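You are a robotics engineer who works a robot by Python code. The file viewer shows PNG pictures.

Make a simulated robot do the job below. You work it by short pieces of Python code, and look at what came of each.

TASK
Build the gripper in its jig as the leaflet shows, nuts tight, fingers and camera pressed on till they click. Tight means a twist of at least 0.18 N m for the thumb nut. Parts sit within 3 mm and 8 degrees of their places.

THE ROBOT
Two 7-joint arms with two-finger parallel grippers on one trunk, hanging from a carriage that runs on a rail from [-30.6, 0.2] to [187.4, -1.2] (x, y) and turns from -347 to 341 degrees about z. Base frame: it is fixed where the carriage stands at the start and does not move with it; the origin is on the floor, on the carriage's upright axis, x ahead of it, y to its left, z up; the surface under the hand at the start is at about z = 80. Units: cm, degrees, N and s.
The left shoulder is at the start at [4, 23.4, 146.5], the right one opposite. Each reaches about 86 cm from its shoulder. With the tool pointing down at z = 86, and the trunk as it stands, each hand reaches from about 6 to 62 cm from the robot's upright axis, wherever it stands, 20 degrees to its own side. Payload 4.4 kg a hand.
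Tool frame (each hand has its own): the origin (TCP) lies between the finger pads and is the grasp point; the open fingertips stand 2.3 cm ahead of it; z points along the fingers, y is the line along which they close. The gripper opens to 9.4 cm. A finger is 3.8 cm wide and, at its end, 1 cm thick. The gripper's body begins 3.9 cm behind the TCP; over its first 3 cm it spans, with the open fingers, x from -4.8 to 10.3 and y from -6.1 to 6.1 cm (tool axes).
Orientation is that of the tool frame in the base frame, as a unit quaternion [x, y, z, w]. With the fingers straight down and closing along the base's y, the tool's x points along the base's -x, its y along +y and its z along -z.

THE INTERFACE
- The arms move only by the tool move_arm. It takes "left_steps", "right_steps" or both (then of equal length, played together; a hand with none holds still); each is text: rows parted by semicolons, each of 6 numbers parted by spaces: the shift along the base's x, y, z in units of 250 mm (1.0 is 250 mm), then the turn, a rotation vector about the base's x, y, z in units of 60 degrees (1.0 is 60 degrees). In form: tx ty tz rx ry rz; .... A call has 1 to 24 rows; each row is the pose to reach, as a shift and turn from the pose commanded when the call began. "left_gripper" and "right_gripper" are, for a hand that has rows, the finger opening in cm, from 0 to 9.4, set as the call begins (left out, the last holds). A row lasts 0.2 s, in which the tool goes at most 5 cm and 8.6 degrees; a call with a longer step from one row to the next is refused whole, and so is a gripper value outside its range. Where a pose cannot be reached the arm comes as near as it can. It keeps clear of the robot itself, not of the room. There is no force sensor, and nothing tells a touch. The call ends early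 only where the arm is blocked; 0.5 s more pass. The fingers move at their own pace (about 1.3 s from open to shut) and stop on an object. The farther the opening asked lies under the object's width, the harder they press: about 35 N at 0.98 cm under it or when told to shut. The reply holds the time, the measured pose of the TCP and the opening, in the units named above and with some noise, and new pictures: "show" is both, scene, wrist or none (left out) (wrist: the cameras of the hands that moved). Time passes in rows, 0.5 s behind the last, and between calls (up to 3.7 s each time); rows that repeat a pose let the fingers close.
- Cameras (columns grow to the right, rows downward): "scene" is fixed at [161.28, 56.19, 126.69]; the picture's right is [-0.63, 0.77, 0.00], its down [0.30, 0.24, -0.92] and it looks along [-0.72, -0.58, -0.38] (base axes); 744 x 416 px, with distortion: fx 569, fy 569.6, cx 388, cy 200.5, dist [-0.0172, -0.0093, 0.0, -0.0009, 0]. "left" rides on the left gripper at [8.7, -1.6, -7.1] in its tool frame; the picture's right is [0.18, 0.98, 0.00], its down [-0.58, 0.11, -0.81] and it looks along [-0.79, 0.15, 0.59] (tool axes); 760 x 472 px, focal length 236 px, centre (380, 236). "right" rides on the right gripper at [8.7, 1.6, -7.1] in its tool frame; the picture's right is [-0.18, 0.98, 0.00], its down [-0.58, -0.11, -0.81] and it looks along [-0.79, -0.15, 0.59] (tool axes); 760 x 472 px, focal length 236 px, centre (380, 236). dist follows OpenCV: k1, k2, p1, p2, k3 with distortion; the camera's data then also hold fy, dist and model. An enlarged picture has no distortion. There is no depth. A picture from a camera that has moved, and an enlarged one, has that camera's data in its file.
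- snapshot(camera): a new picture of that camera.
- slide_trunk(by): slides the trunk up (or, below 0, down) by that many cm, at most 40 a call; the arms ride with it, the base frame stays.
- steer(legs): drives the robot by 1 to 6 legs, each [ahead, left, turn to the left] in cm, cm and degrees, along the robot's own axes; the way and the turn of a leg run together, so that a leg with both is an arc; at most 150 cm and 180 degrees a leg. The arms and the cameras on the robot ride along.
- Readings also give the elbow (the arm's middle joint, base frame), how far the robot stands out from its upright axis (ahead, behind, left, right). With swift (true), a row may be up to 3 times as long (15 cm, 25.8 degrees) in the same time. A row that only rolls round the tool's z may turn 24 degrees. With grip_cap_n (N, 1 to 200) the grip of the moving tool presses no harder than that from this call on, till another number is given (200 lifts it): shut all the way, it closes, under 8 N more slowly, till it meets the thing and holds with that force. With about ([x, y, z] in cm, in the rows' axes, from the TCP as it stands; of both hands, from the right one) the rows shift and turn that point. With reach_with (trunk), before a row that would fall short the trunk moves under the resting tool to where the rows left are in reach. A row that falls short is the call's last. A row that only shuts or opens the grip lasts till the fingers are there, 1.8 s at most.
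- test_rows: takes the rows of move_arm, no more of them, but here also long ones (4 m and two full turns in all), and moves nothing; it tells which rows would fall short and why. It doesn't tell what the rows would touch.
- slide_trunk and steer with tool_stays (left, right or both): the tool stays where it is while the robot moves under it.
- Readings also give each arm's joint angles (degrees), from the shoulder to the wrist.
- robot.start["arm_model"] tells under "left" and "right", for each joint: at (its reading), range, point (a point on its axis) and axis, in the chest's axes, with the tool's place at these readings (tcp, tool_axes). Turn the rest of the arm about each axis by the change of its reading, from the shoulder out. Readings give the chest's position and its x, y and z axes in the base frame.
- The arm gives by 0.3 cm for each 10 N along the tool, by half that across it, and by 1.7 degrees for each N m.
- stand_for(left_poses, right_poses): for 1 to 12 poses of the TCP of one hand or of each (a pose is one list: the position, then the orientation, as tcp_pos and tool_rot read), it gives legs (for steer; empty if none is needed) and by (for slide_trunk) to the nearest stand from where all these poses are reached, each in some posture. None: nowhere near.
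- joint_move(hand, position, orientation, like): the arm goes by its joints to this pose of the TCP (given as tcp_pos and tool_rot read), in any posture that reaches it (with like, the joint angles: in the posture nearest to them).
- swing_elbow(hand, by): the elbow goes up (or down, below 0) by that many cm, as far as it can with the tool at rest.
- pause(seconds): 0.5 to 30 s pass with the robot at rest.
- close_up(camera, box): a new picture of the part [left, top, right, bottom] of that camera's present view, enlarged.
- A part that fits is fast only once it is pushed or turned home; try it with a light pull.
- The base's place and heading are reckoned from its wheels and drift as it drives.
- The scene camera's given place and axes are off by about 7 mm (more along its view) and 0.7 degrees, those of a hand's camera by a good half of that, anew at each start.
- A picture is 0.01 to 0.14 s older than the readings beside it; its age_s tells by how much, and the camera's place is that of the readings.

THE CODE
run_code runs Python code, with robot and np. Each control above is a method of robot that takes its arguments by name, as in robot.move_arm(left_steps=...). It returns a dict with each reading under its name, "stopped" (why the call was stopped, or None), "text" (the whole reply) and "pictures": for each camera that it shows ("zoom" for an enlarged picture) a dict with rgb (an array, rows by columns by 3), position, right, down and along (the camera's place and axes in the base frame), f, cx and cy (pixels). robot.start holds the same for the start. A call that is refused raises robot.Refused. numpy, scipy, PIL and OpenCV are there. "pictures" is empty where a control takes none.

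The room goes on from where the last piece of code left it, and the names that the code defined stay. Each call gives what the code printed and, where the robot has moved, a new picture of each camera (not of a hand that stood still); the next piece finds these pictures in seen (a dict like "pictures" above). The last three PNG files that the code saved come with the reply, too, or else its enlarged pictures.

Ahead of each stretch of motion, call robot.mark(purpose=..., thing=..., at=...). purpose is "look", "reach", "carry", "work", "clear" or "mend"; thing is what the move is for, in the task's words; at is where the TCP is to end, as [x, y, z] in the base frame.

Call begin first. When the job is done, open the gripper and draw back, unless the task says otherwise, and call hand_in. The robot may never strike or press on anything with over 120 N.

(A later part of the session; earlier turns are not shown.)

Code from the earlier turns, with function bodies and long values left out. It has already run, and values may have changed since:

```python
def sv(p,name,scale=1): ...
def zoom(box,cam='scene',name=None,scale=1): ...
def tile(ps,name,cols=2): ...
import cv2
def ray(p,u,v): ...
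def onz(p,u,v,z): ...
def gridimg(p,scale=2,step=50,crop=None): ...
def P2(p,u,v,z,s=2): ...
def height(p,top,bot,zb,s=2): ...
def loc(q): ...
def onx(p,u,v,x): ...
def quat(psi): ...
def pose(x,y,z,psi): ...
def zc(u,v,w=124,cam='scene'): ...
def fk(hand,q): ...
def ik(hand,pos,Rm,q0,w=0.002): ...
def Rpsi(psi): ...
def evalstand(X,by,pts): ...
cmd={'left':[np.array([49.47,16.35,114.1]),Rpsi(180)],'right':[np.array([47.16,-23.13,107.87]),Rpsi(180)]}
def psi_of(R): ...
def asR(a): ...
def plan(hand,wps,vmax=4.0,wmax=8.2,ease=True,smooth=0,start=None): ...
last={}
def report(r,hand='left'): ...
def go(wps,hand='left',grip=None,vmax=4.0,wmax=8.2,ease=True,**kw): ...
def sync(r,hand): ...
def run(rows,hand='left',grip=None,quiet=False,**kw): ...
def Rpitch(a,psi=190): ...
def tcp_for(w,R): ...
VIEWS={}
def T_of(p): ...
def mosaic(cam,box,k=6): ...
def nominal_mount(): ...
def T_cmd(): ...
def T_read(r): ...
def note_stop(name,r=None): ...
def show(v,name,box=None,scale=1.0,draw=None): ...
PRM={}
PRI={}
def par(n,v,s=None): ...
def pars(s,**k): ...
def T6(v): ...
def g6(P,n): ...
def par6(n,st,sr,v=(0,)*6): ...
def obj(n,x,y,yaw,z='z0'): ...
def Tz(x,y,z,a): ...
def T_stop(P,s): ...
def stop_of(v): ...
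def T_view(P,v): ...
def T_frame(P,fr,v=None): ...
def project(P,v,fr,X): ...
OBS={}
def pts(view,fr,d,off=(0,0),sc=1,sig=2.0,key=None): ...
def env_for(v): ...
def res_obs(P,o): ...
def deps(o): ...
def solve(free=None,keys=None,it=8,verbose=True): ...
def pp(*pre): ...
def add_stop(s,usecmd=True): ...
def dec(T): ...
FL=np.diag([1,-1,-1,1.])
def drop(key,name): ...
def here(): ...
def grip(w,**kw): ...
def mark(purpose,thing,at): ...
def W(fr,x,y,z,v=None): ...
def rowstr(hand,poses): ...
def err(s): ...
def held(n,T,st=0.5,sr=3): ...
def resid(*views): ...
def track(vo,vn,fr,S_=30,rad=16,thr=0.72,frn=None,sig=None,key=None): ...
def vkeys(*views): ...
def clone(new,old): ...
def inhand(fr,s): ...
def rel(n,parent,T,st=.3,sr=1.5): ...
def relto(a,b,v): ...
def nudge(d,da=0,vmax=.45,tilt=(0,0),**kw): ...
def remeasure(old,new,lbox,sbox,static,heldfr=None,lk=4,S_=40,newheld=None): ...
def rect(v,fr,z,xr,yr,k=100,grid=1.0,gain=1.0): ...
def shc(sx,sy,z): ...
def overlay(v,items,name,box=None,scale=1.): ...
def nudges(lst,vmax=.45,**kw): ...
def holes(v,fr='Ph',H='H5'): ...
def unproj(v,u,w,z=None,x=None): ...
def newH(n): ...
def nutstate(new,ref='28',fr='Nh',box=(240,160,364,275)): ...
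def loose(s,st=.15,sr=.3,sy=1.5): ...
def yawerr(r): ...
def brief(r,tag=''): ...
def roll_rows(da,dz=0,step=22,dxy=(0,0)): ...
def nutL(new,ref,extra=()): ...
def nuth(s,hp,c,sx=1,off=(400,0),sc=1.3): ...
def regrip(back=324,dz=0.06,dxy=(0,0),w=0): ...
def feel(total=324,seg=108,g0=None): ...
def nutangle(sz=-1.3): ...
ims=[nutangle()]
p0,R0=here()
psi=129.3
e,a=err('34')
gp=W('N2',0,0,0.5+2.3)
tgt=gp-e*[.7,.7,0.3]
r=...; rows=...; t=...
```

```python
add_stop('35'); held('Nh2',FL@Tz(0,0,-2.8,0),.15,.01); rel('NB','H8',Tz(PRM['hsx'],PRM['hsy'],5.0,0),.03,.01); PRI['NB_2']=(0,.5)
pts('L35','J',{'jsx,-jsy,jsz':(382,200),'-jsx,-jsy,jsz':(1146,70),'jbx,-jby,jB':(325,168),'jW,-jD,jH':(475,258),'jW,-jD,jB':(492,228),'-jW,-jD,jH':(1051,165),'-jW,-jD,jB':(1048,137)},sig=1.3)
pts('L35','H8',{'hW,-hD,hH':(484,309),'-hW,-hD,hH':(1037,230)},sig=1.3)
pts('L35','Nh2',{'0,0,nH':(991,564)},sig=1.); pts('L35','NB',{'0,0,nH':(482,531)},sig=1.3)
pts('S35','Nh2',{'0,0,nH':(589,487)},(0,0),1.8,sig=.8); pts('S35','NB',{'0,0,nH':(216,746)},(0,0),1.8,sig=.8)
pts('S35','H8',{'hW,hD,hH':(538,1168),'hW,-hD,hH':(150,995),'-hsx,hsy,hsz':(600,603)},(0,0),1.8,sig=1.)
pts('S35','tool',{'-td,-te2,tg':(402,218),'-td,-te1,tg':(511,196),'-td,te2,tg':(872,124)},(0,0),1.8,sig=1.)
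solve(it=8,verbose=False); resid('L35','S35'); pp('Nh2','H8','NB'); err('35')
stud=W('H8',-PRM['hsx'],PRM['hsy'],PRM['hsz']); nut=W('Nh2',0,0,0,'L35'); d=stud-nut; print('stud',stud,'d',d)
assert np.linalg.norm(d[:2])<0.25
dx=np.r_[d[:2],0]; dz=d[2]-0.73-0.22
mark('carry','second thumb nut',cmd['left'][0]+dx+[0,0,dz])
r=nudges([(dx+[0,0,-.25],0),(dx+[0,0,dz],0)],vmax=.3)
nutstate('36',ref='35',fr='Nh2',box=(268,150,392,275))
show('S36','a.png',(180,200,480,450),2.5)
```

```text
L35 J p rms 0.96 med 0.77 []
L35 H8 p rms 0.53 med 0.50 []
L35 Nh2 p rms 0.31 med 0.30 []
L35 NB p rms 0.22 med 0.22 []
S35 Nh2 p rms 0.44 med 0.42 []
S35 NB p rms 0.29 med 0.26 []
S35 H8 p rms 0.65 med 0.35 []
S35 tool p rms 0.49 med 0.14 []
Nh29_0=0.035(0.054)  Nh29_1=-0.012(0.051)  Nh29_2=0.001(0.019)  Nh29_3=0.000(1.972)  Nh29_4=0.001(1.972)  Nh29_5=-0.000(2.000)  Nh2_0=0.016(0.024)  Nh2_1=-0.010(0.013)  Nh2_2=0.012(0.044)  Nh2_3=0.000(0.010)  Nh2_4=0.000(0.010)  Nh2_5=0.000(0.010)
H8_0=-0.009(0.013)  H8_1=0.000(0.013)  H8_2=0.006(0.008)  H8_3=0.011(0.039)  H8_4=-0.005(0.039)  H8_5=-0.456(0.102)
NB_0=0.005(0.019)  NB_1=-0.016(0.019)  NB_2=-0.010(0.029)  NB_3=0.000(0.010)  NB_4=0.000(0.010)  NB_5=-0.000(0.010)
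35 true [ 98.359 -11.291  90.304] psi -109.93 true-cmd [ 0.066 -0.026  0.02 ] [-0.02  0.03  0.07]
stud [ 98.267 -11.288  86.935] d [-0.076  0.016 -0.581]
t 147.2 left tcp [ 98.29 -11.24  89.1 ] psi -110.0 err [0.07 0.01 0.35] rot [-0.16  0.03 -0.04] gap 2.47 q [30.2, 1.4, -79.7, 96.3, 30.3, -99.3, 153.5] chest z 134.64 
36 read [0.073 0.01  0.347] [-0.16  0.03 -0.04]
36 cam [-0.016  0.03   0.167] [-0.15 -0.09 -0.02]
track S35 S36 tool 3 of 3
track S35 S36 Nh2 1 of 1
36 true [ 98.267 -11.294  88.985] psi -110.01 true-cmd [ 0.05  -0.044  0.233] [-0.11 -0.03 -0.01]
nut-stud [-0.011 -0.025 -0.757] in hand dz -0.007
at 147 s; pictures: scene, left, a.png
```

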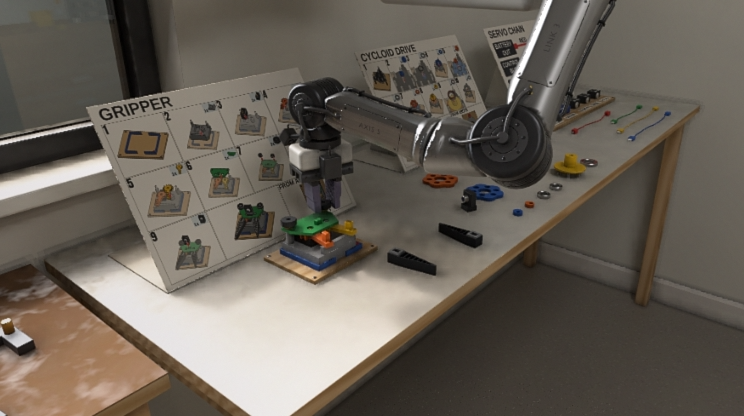

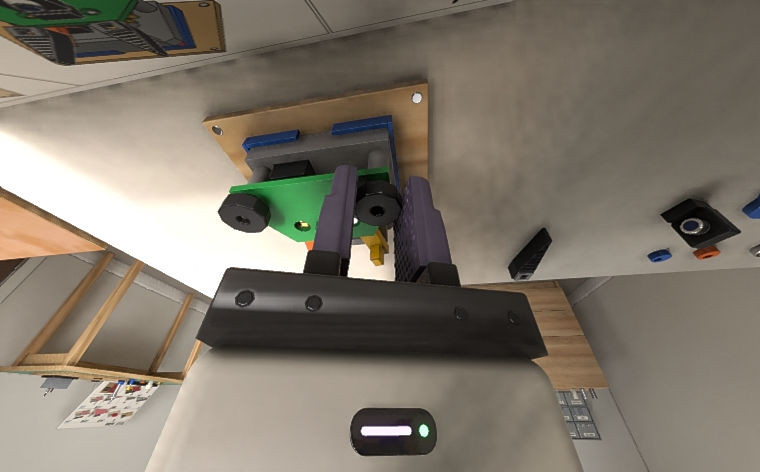

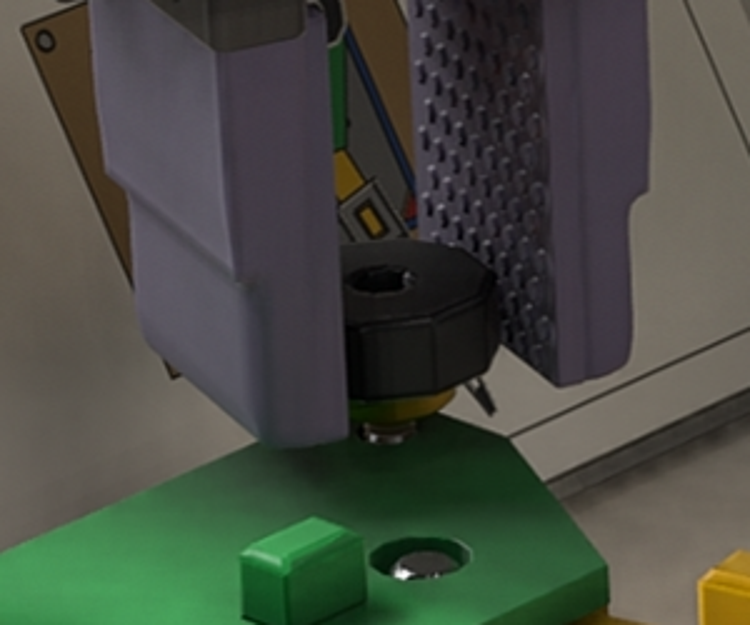

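```python
rows=roll_rows(-324,0)
t=robot.test_rows(left_steps=rowstr('left',rows))['text']; print(len(rows),t)
assert 'every' in t
mark('work','second thumb nut',cmd['left'][0]-[0,0,.2])
r=run(rows,quiet=True); brief(r,'turn')
for k in range(3):
    r=regrip(dz=0.05,w=1.95); g0=r['left_finger_gap']
    r=run(roll_rows(-324,-0.09),quiet=True); brief(r,'turn')
    if abs(r['left_finger_gap']-g0)>0.03 or yawerr(r)>0.6: break
note_stop('37'); VIEWS['L37']=mosaic('left',(200,60,500,290),5); show('L37','a.png',scale=.9)
```

```text
16 every row is in reach
turn t 150.9 tcp [98.35, -11.39, 88.9] dz 0.15 psi_cmd -74.0 yawerr 0.42 gap 2.47 j7 -137.5
back t 155.2 tcp [98.04, -11.07, 88.69] dz -0.11 psi_cmd -110.0 yawerr 0.46 gap 3.29 j7 132.7
shut t 156.0 tcp [98.25, -11.35, 88.83] dz 0.03 psi_cmd -110.0 yawerr 0.05 gap 2.5 j7 132.3
turn t 159.6 tcp [98.33, -11.29, 88.66] dz -0.05 psi_cmd -74.0 yawerr -0.06 gap 2.5 j7 -137.9
back t 164.2 tcp [98.22, -11.31, 88.79] dz 0.03 psi_cmd -110.0 yawerr 0.21 gap 3.31 j7 133.3
shut t 164.9 tcp [98.27, -11.36, 88.81] dz 0.05 psi_cmd -110.0 yawerr 0.21 gap 2.51 j7 133.3
turn t 168.5 tcp [98.38, -11.31, 88.7] dz 0.03 psi_cmd -74.0 yawerr 0.26 gap 2.48 j7 -137.5
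back t 172.8 tcp [98.17, -11.33, 88.72] dz -0.00 psi_cmd -110.0 yawerr 0.21 gap 3.27 j7 134.2
shut t 174.0 tcp [98.26, -11.44, 88.7] dz -0.02 psi_cmd -110.0 yawerr 0.21 gap 2.49 j7 134.1
turn t 177.7 tcp [98.31, -11.29, 88.7] dz 0.07 psi_cmd -74.0 yawerr 0.10 gap 2.49 j7 -137.6
37 read [ 0.093 -0.04   0.067] [-0.14 -0.18  0.1 ]
37 cam [-0.007  0.105 -0.1  ] [-0.07 -0.25  0.02]
at 178 s; pictures: scene, left, a.png
```

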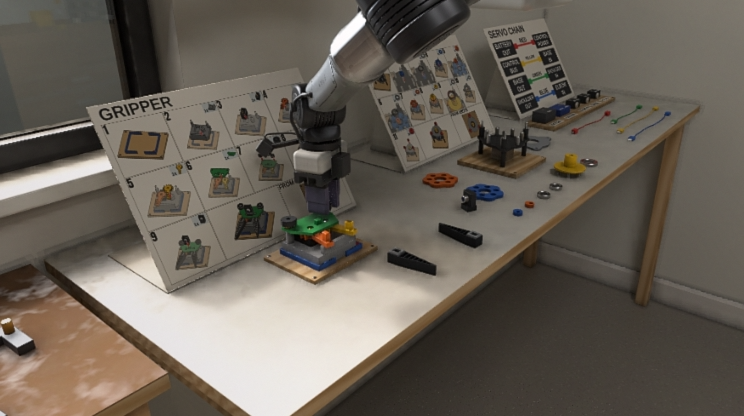

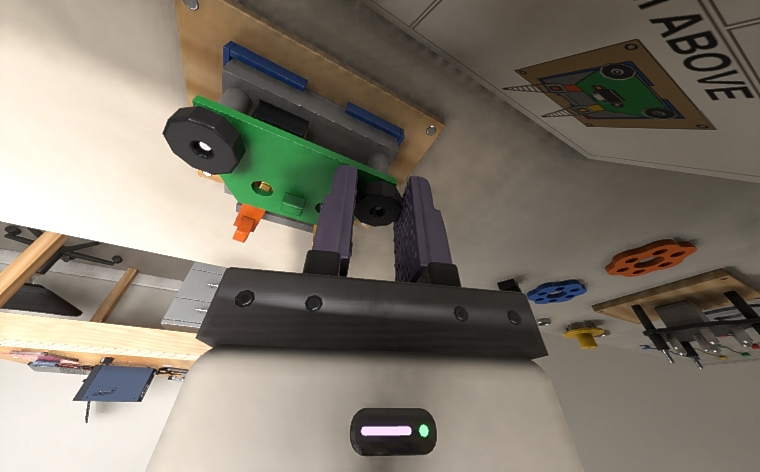

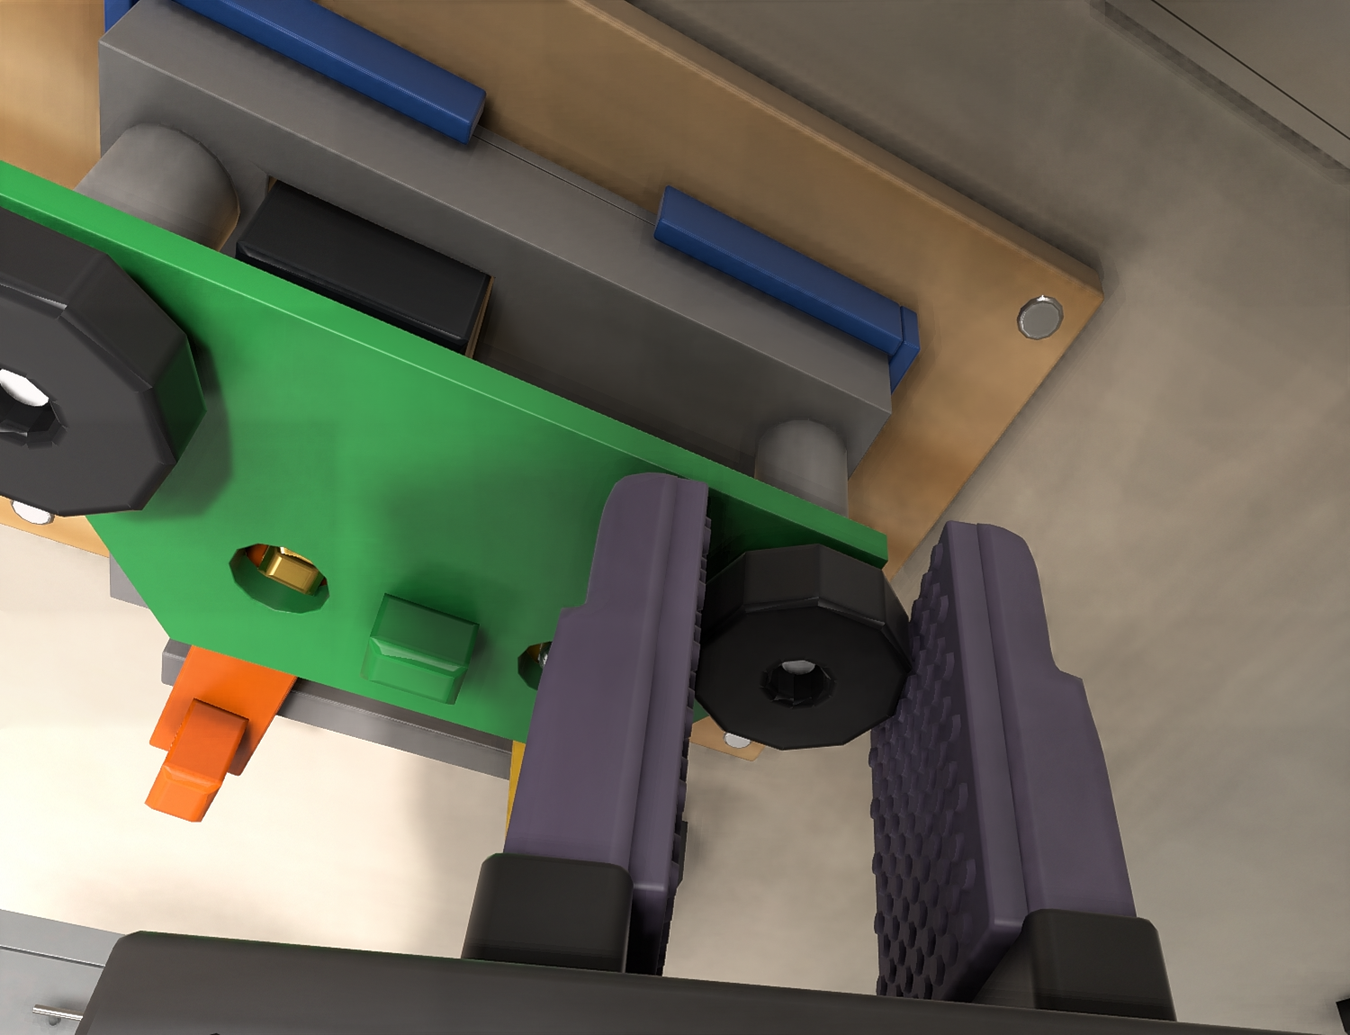

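```python
regrip(w=1.95,dz=0.04)
hit=feel(seg=64.8); print(hit)
tile([nutangle()],'a.png',1)
```

```text
back t 182.4 tcp [98.05, -11.28, 88.61] dz -0.06 psi_cmd -110.0 yawerr 0.05 gap 3.29 j7 135.1
shut t 183.1 tcp [98.13, -11.36, 88.63] dz -0.04 psi_cmd -110.0 yawerr 0.05 gap 2.52 j7 135.1
turn 64 t 184.5 tcp [98.11, -11.32, 88.65] dz -0.00 psi_cmd -174.8 yawerr 0.42 gap 2.5 j7 87.0
turn 129 t 185.9 tcp [98.18, -11.31, 88.61] dz -0.03 psi_cmd 120.4 yawerr 0.01 gap 2.5 j7 34.4
turn 194 t 187.4 tcp [98.25, -11.26, 88.5] dz -0.12 psi_cmd 55.6 yawerr 0.19 gap 2.65 j7 -20.3
True
at 187 s; pictures: scene, left, a.png
```

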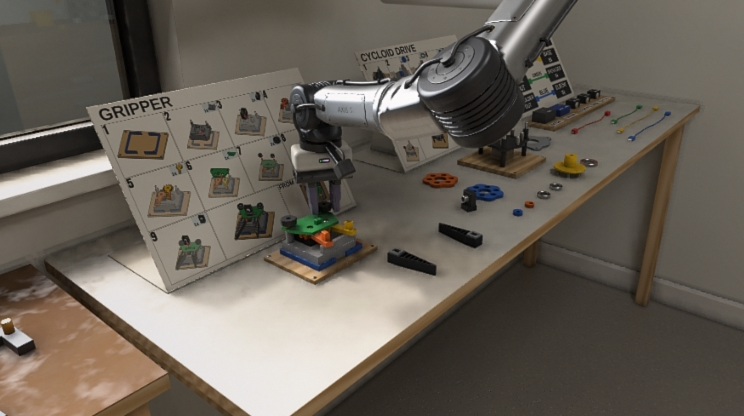

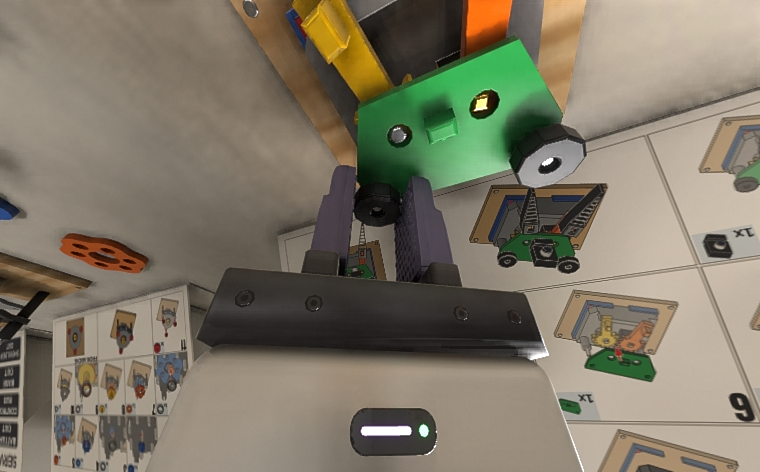

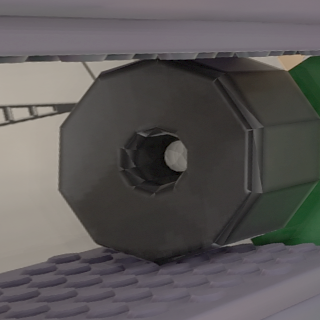

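```python
ims=[]
r=grip(0,quiet=True); brief(r,'shut')
for da in (-18,-5,-5,-5):
    r=run(roll_rows(da,0,step=7),quiet=True); brief(r,'turn'); ims.append(nutangle())
    if yawerr(r)>0.9: break
tile(ims,'a.png',4)
```

```text
shut t 188.0 tcp [98.24, -11.25, 88.5] dz -0.12 psi_cmd 55.6 yawerr 0.09 gap 2.61 j7 -20.5
turn t 189.2 tcp [98.27, -11.35, 88.64] dz 0.02 psi_cmd 37.6 yawerr 0.47 gap 2.52 j7 -36.2
turn t 189.7 tcp [98.31, -11.31, 88.63] dz 0.01 psi_cmd 32.6 yawerr 0.75 gap 2.52 j7 -40.4
turn t 190.1 tcp [98.29, -11.32, 88.64] dz 0.02 psi_cmd 27.6 yawerr 1.25 gap 2.48 j7 -44.3
at 190 s; pictures: scene, left, a.png
```

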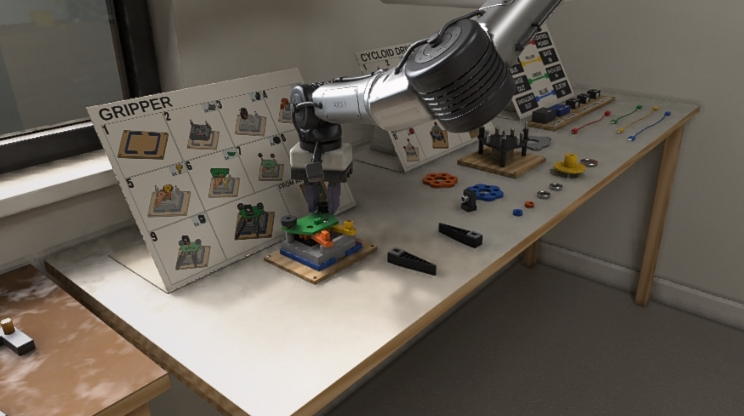

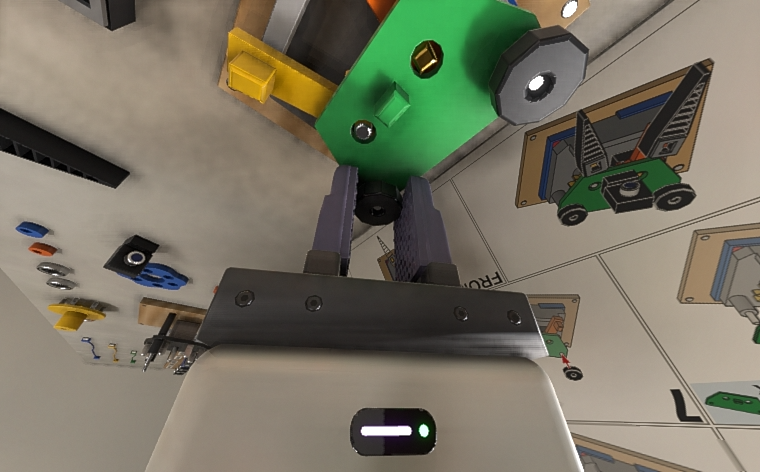

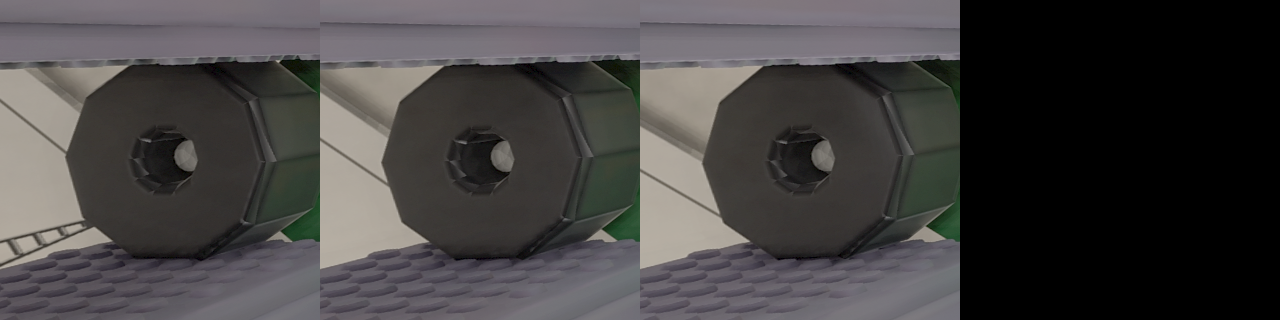

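```python
r=robot.pause(seconds=0.5); last['r']=r; brief(r,'hold')
tile([nutangle()],'a.png',1)
```

```text
hold t 190.6 tcp [98.29, -11.32, 88.64] dz 0.02 psi_cmd 27.6 yawerr 0.75 gap 2.51 j7 -44.6
at 191 s; pictures: scene, a.png
```

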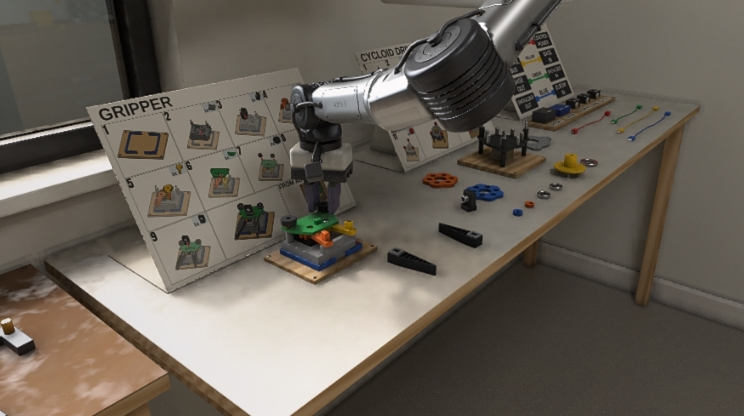

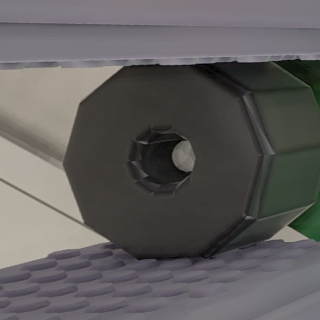

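```python
ims=[]
for k in range(3):
    r=run(roll_rows(-8,0,step=4),quiet=True); brief(r,'turn'); ims.append(nutangle())
    if yawerr(r)>0.95 or r['left_finger_gap']>2.55: break
tile(ims,'a.png',4)
```

```text
turn t 191.7 tcp [98.24, -11.34, 88.63] dz 0.01 psi_cmd 19.6 yawerr 1.13 gap 2.52 j7 -51.4
at 192 s; pictures: scene, left, a.png
```

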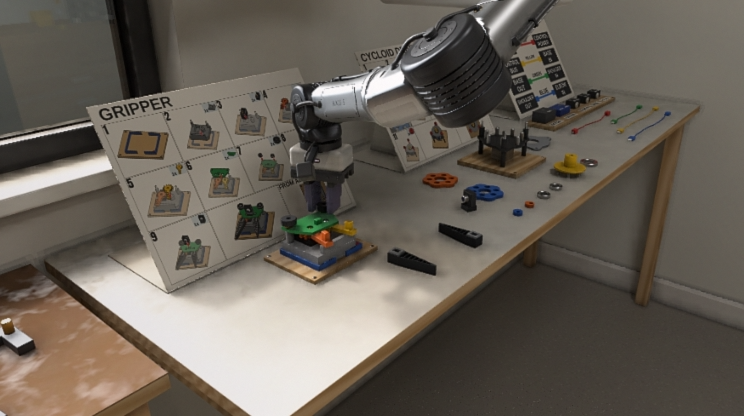

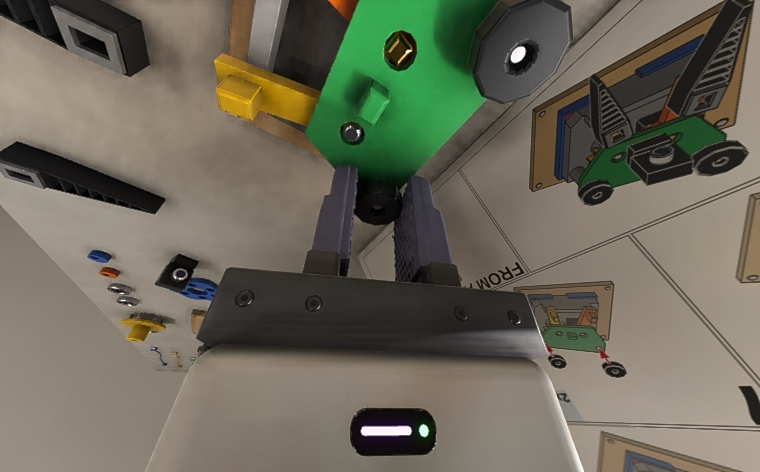

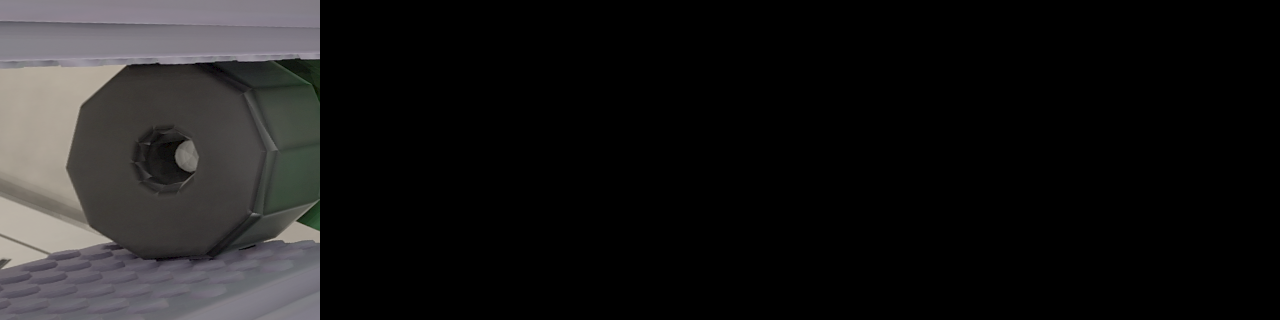

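```python
p0,R0=here()
mark('clear','second thumb nut',p0+[0,0,3])
r=grip(3.4)
psi=PRM['F1_a']+90; gp=W('F1',0,0,0.45+2.3); print(gp,psi)
rows=plan('left',[(p0+[0,0,2.6],R0),(p0+[-0.8,6,3.2],55),(gp+[0,-0.6,6.5],psi-3),(gp+[0,0,4],psi),(gp+[0,0,2.0],psi)],vmax=3.0,wmax=10)
t=robot.test_rows(left_steps=rowstr('left',rows))['text']; print(len(rows),t)
assert 'every' in t
mark('reach','finger',gp)
r=run(rows,swift=True)
note_stop('38')
VIEWS['L38']=mosaic('left',(290,0,670,290),4); VIEWS['S38']=mosaic('scene',(272,200,396,269),6)
show('L38','a.png'); show('S38','b.png',scale=2)
```

```text
t 192.7 left tcp [ 98.15 -11.29  88.59] psi 19.6 err [-0.07 -0.04 -0.03] rot [-0.07 -0.25 -0.02] gap 3.38 q [59.3, -1.5, -111.6, 96.0, 55.9, -75.6, -52.4] chest z 134.6 
[96.084  3.217 82.748] 92.20285996119881
11 every row is in reach
t 195.4 left tcp [95.97  3.07 84.86] psi 92.4 err [-0.11 -0.15  0.11] rot [0.   0.   0.23] gap 3.38 q [45.4, 22.6, -103.7, 110.8, 39.5, -80.1, 10.4] chest z 134.6 
38 read [-0.114 -0.147  0.112] [0.   0.   0.23]
38 cam [-0.089 -0.212  0.091] [0.07 0.02 0.22]
at 195 s; pictures: scene, left, a.png, b.png
```

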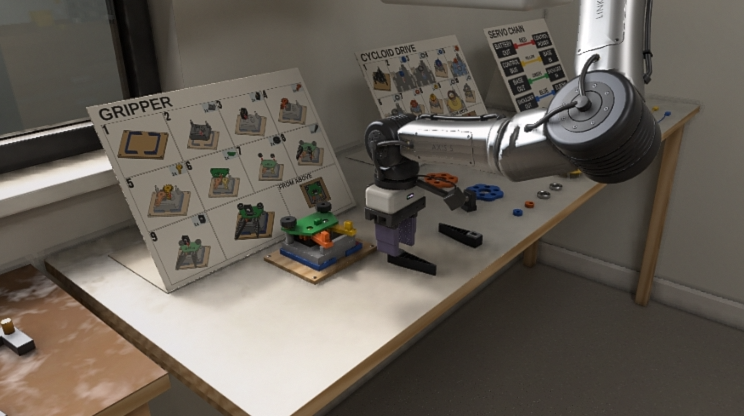

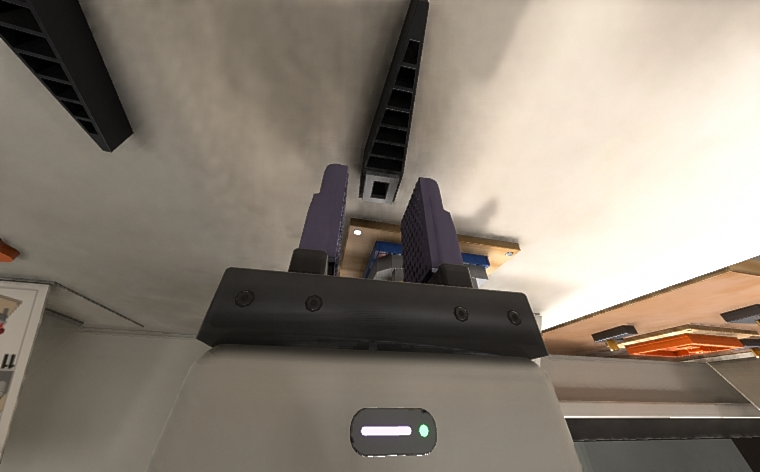

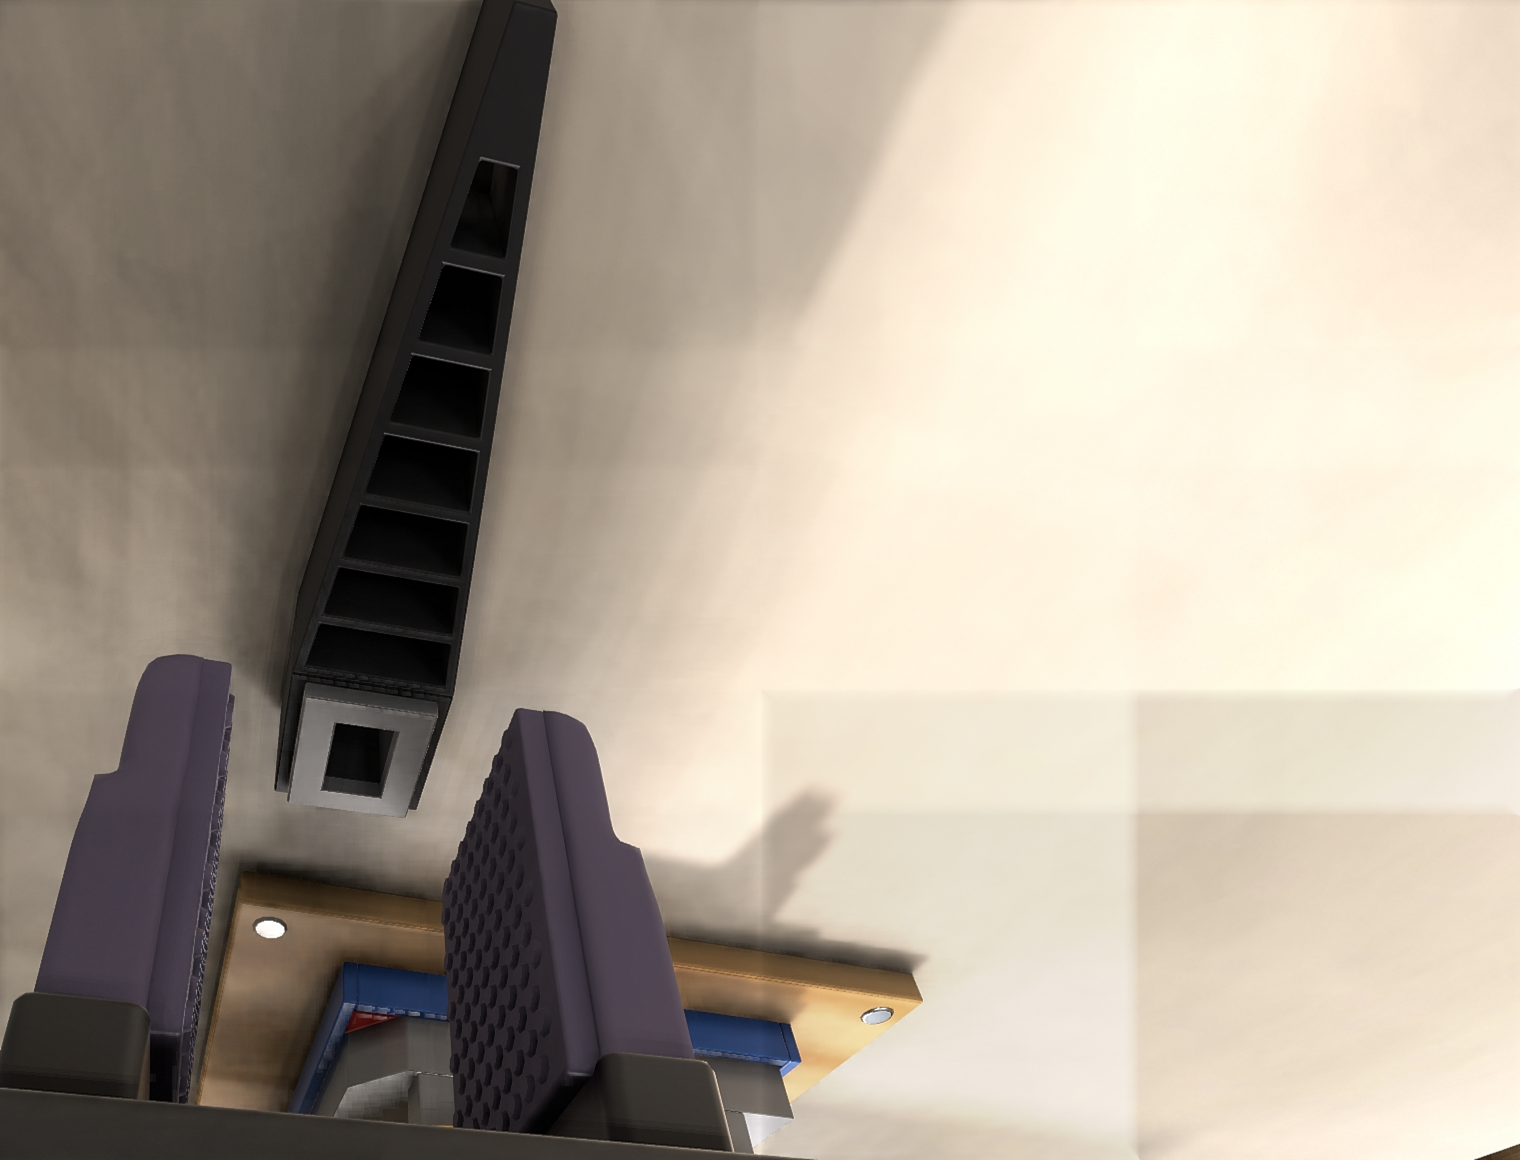

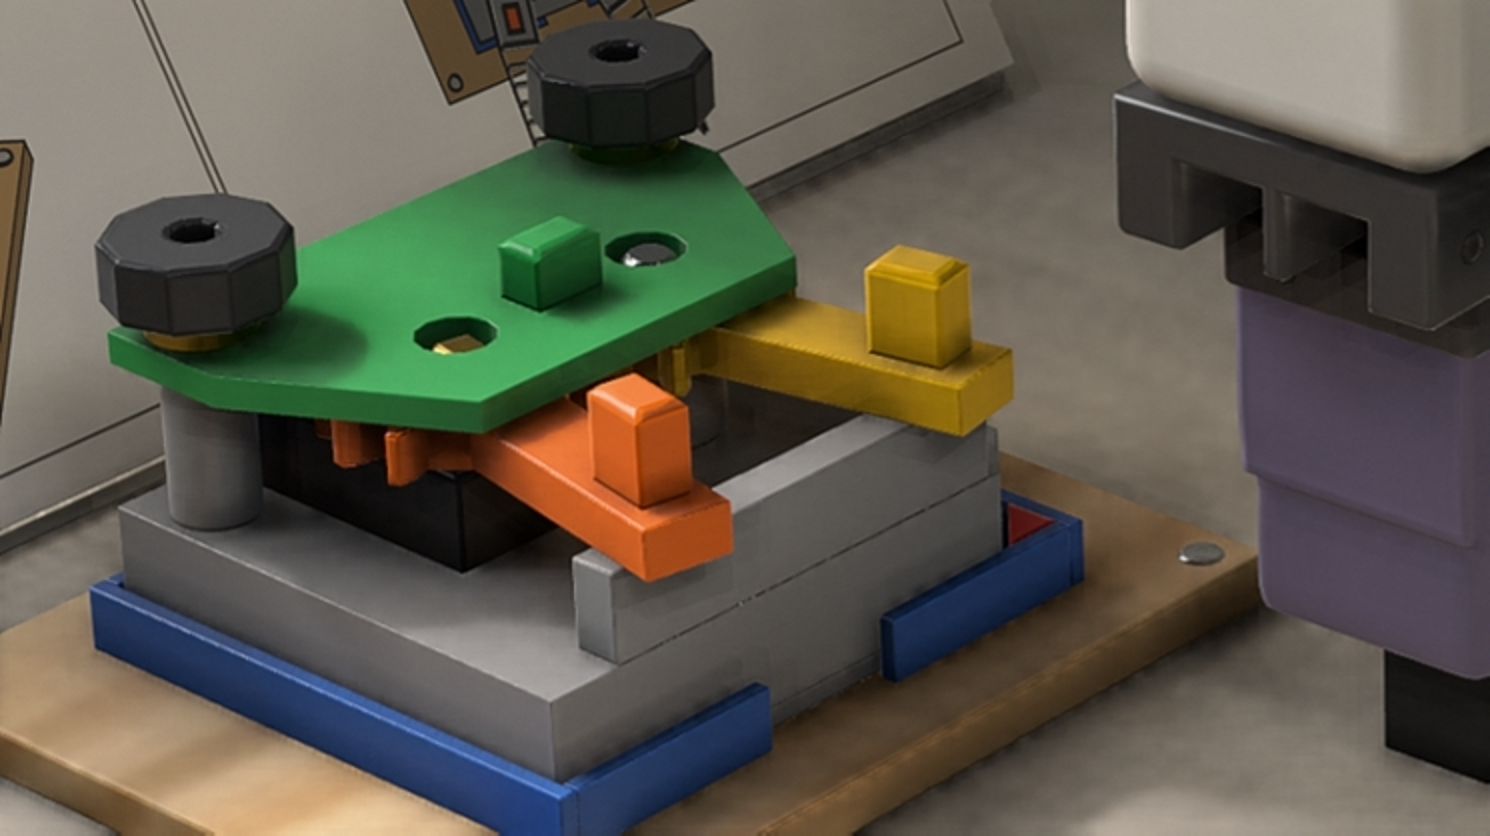

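```python
add_stop('38'); rel('O3','H8',Tz(1.8,-.39,3.58,-12),.05,1.5); rel('Y2','H8',Tz(-1.8,-.39,3.58,12.5),.05,1.5); rel('NA','H8',Tz(-PRM['hsx'],PRM['hsy'],5.0,0),.02,.01); PRI['NA_2']=(0,.5)
for n in ('O3','Y2'): PRI[n+'_3']=(0,.3); PRI[n+'_4']=(0,.7); PRI[n+'_2']=(0,.03)
pts('L38','F1',{'-fgx,fgy,fgz':(304,697),'fgx,fgy,fgz':(437,714),'fgx,-fgy,fgz':(407,817),'-fgx,-fgy,fgz':(287,801),'-fhx,fhy,fgz':(333,722),'fhx,fhy,fgz':(400,731),'fhx,-fhy,fgz':(381,798),'-fhx,-fhy,fgz':(321,790),'ftw,fL,fh':(557,12)},sig=1.3)
pts('L38','J',{'-jsx,jsy,jsz':(270,927),'jsx,jsy,jsz':(877,1016),'jbx,jby,jB':(923,1001)},sig=1.3)
pts('S38','O3',{'gw,gL,gH':(643,531),'gw,gL,0':(645,583),'-gw,gL,gH':(731,504),'-gw,gL,0':(733,555),'gpw,gpy1,gH':(641,508),'gpw,gpy0,gH':(595,478),'-gpw,gpy1,gH':(692,492)},(0,0),2,sig=1.)
pts('S38','Y2',{'gw,gL,gH':(961,384),'gw,gL,0':(963,437),'-gw,gL,gH':(1013,347),'-gw,gL,0':(1013,397),'gpw,gpy1,gH':(941,369),'gpw,gpy0,gH':(869,351)},(0,0),2,sig=1.)
pts('S38','NA',{'0,0,nH':(620,50)},(0,0),2,sig=1.)
solve(it=8,verbose=False); resid('L38','S38'); pp('F1','fg','fh','NA','NB'); e,a=err('38'); d=inhand('F1','38'); relto('H8','O3','S38'); relto('H8','Y2','S38')
gp=W('F1',0,0,0.45+2.3); psi=PRM['F1_a']+90
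tgt=gp-e*[.7,.7,0.5]; print(tgt)
assert np.linalg.norm((tgt-cmd['left'][0])[:2])<0.4
r=go([(tgt,psi-.15)],vmax=.9)
r=grip(0)
gpy=(PRM['gpy0']+PRM['gpy1'])/2
if 1.9<r['left_finger_gap']<2.3:
    pk=W('O3',0,gpy,2.15+0.5+2.75)+[0,0.05,0.05]; ya=psi_of(T_frame(PRM,'O3')); print(pk,ya)
    rows=plan('left',[(tgt+[0,0,4],psi-2),(tgt+[2,-1.5,8.2],psi-6),(pk+[-1,1,1.6],ya+91),(pk+[0,0,0.7],ya+89.8),(pk,ya+89.8)],vmax=2.6)
    mark('carry','finger',pk)
    r=run(rows)
    note_stop('39')
    VIEWS['L39']=mosaic('left',(170,0,550,290),4); VIEWS['S39']=mosaic('scene',(268,170,392,290),6)
    show('L39','a.png'); show('S39','b.png',scale=1.8)
```

```text
L38 F1 p rms 1.16 med 0.69 []
L38 J p rms 1.08 med 0.90 []
S38 O3 p rms 0.72 med 0.41 []
S38 Y2 p rms 0.45 med 0.23 []
S38 NA p rms 0.33 med 0.25 []
F1_x=96.076(0.021)  F1_y=3.213(0.021)  F1_a=2.346(0.113)
fgx=0.892(0.007)  fgy=0.990(0.007)  fgz=2.039(0.011)
fhx=0.451(0.008)  fhy=0.614(0.009)  fh=1.770(0.016)
NA_0=-0.005(0.018)  NA_1=0.004(0.019)  NA_2=0.007(0.040)  NA_3=-0.000(0.010)  NA_4=-0.000(0.010)  NA_5=-0.000(0.010)
NB_0=0.007(0.019)  NB_1=-0.018(0.019)  NB_2=-0.011(0.028)  NB_3=0.000(0.010)  NB_4=0.000(0.010)  NB_5=-0.000(0.010)
38 true [96.005  3.029 84.814] psi 92.25 true-cmd [-0.079 -0.188  0.065] [-0.02 -0.01  0.04]
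F1 in hand [  0.182  -0.078  -4.818   0.023  -0.002 -89.901]
O3 in H8 [  1.764  -0.363   3.584  -0.11   -0.559 -11.642]
Y2 in H8 [-1.792 -0.398  3.58  -0.023 -0.219 11.678]
[96.132  3.345 82.714]
t 196.7 left tcp [96.09  3.21 82.71] psi 92.4 err [-0.04 -0.13 -0.  ] rot [0.   0.   0.24] gap 3.38 q [43.9, 22.3, -104.3, 107.5, 38.3, -77.5, 9.2] chest z 134.6 
t 197.6 left tcp [96.1   3.21 82.71] psi 92.4 err [-0.03 -0.13 -0.  ] rot [0.   0.   0.24] gap 2.1 q [43.9, 22.3, -104.3, 107.5, 38.3, -77.5, 9.2] chest z 134.6 
[104.997  -4.089  89.834] -12.48605055595057
t 200.0 left tcp [105.04  -4.06  89.82] psi 77.8 err [ 0.04  0.03 -0.01] rot [0.04 0.32 0.51] gap 2.1 q [55.4, 11.9, -99.1, 98.8, 53.7, -81.0, -9.7] chest z 134.7 
39 read [ 0.043  0.029 -0.014] [0.04 0.32 0.51]
39 cam [ 0.008 -0.219 -0.092] [0.06 0.23 0.49]
at 200 s; pictures: scene, left, a.png, b.png
```

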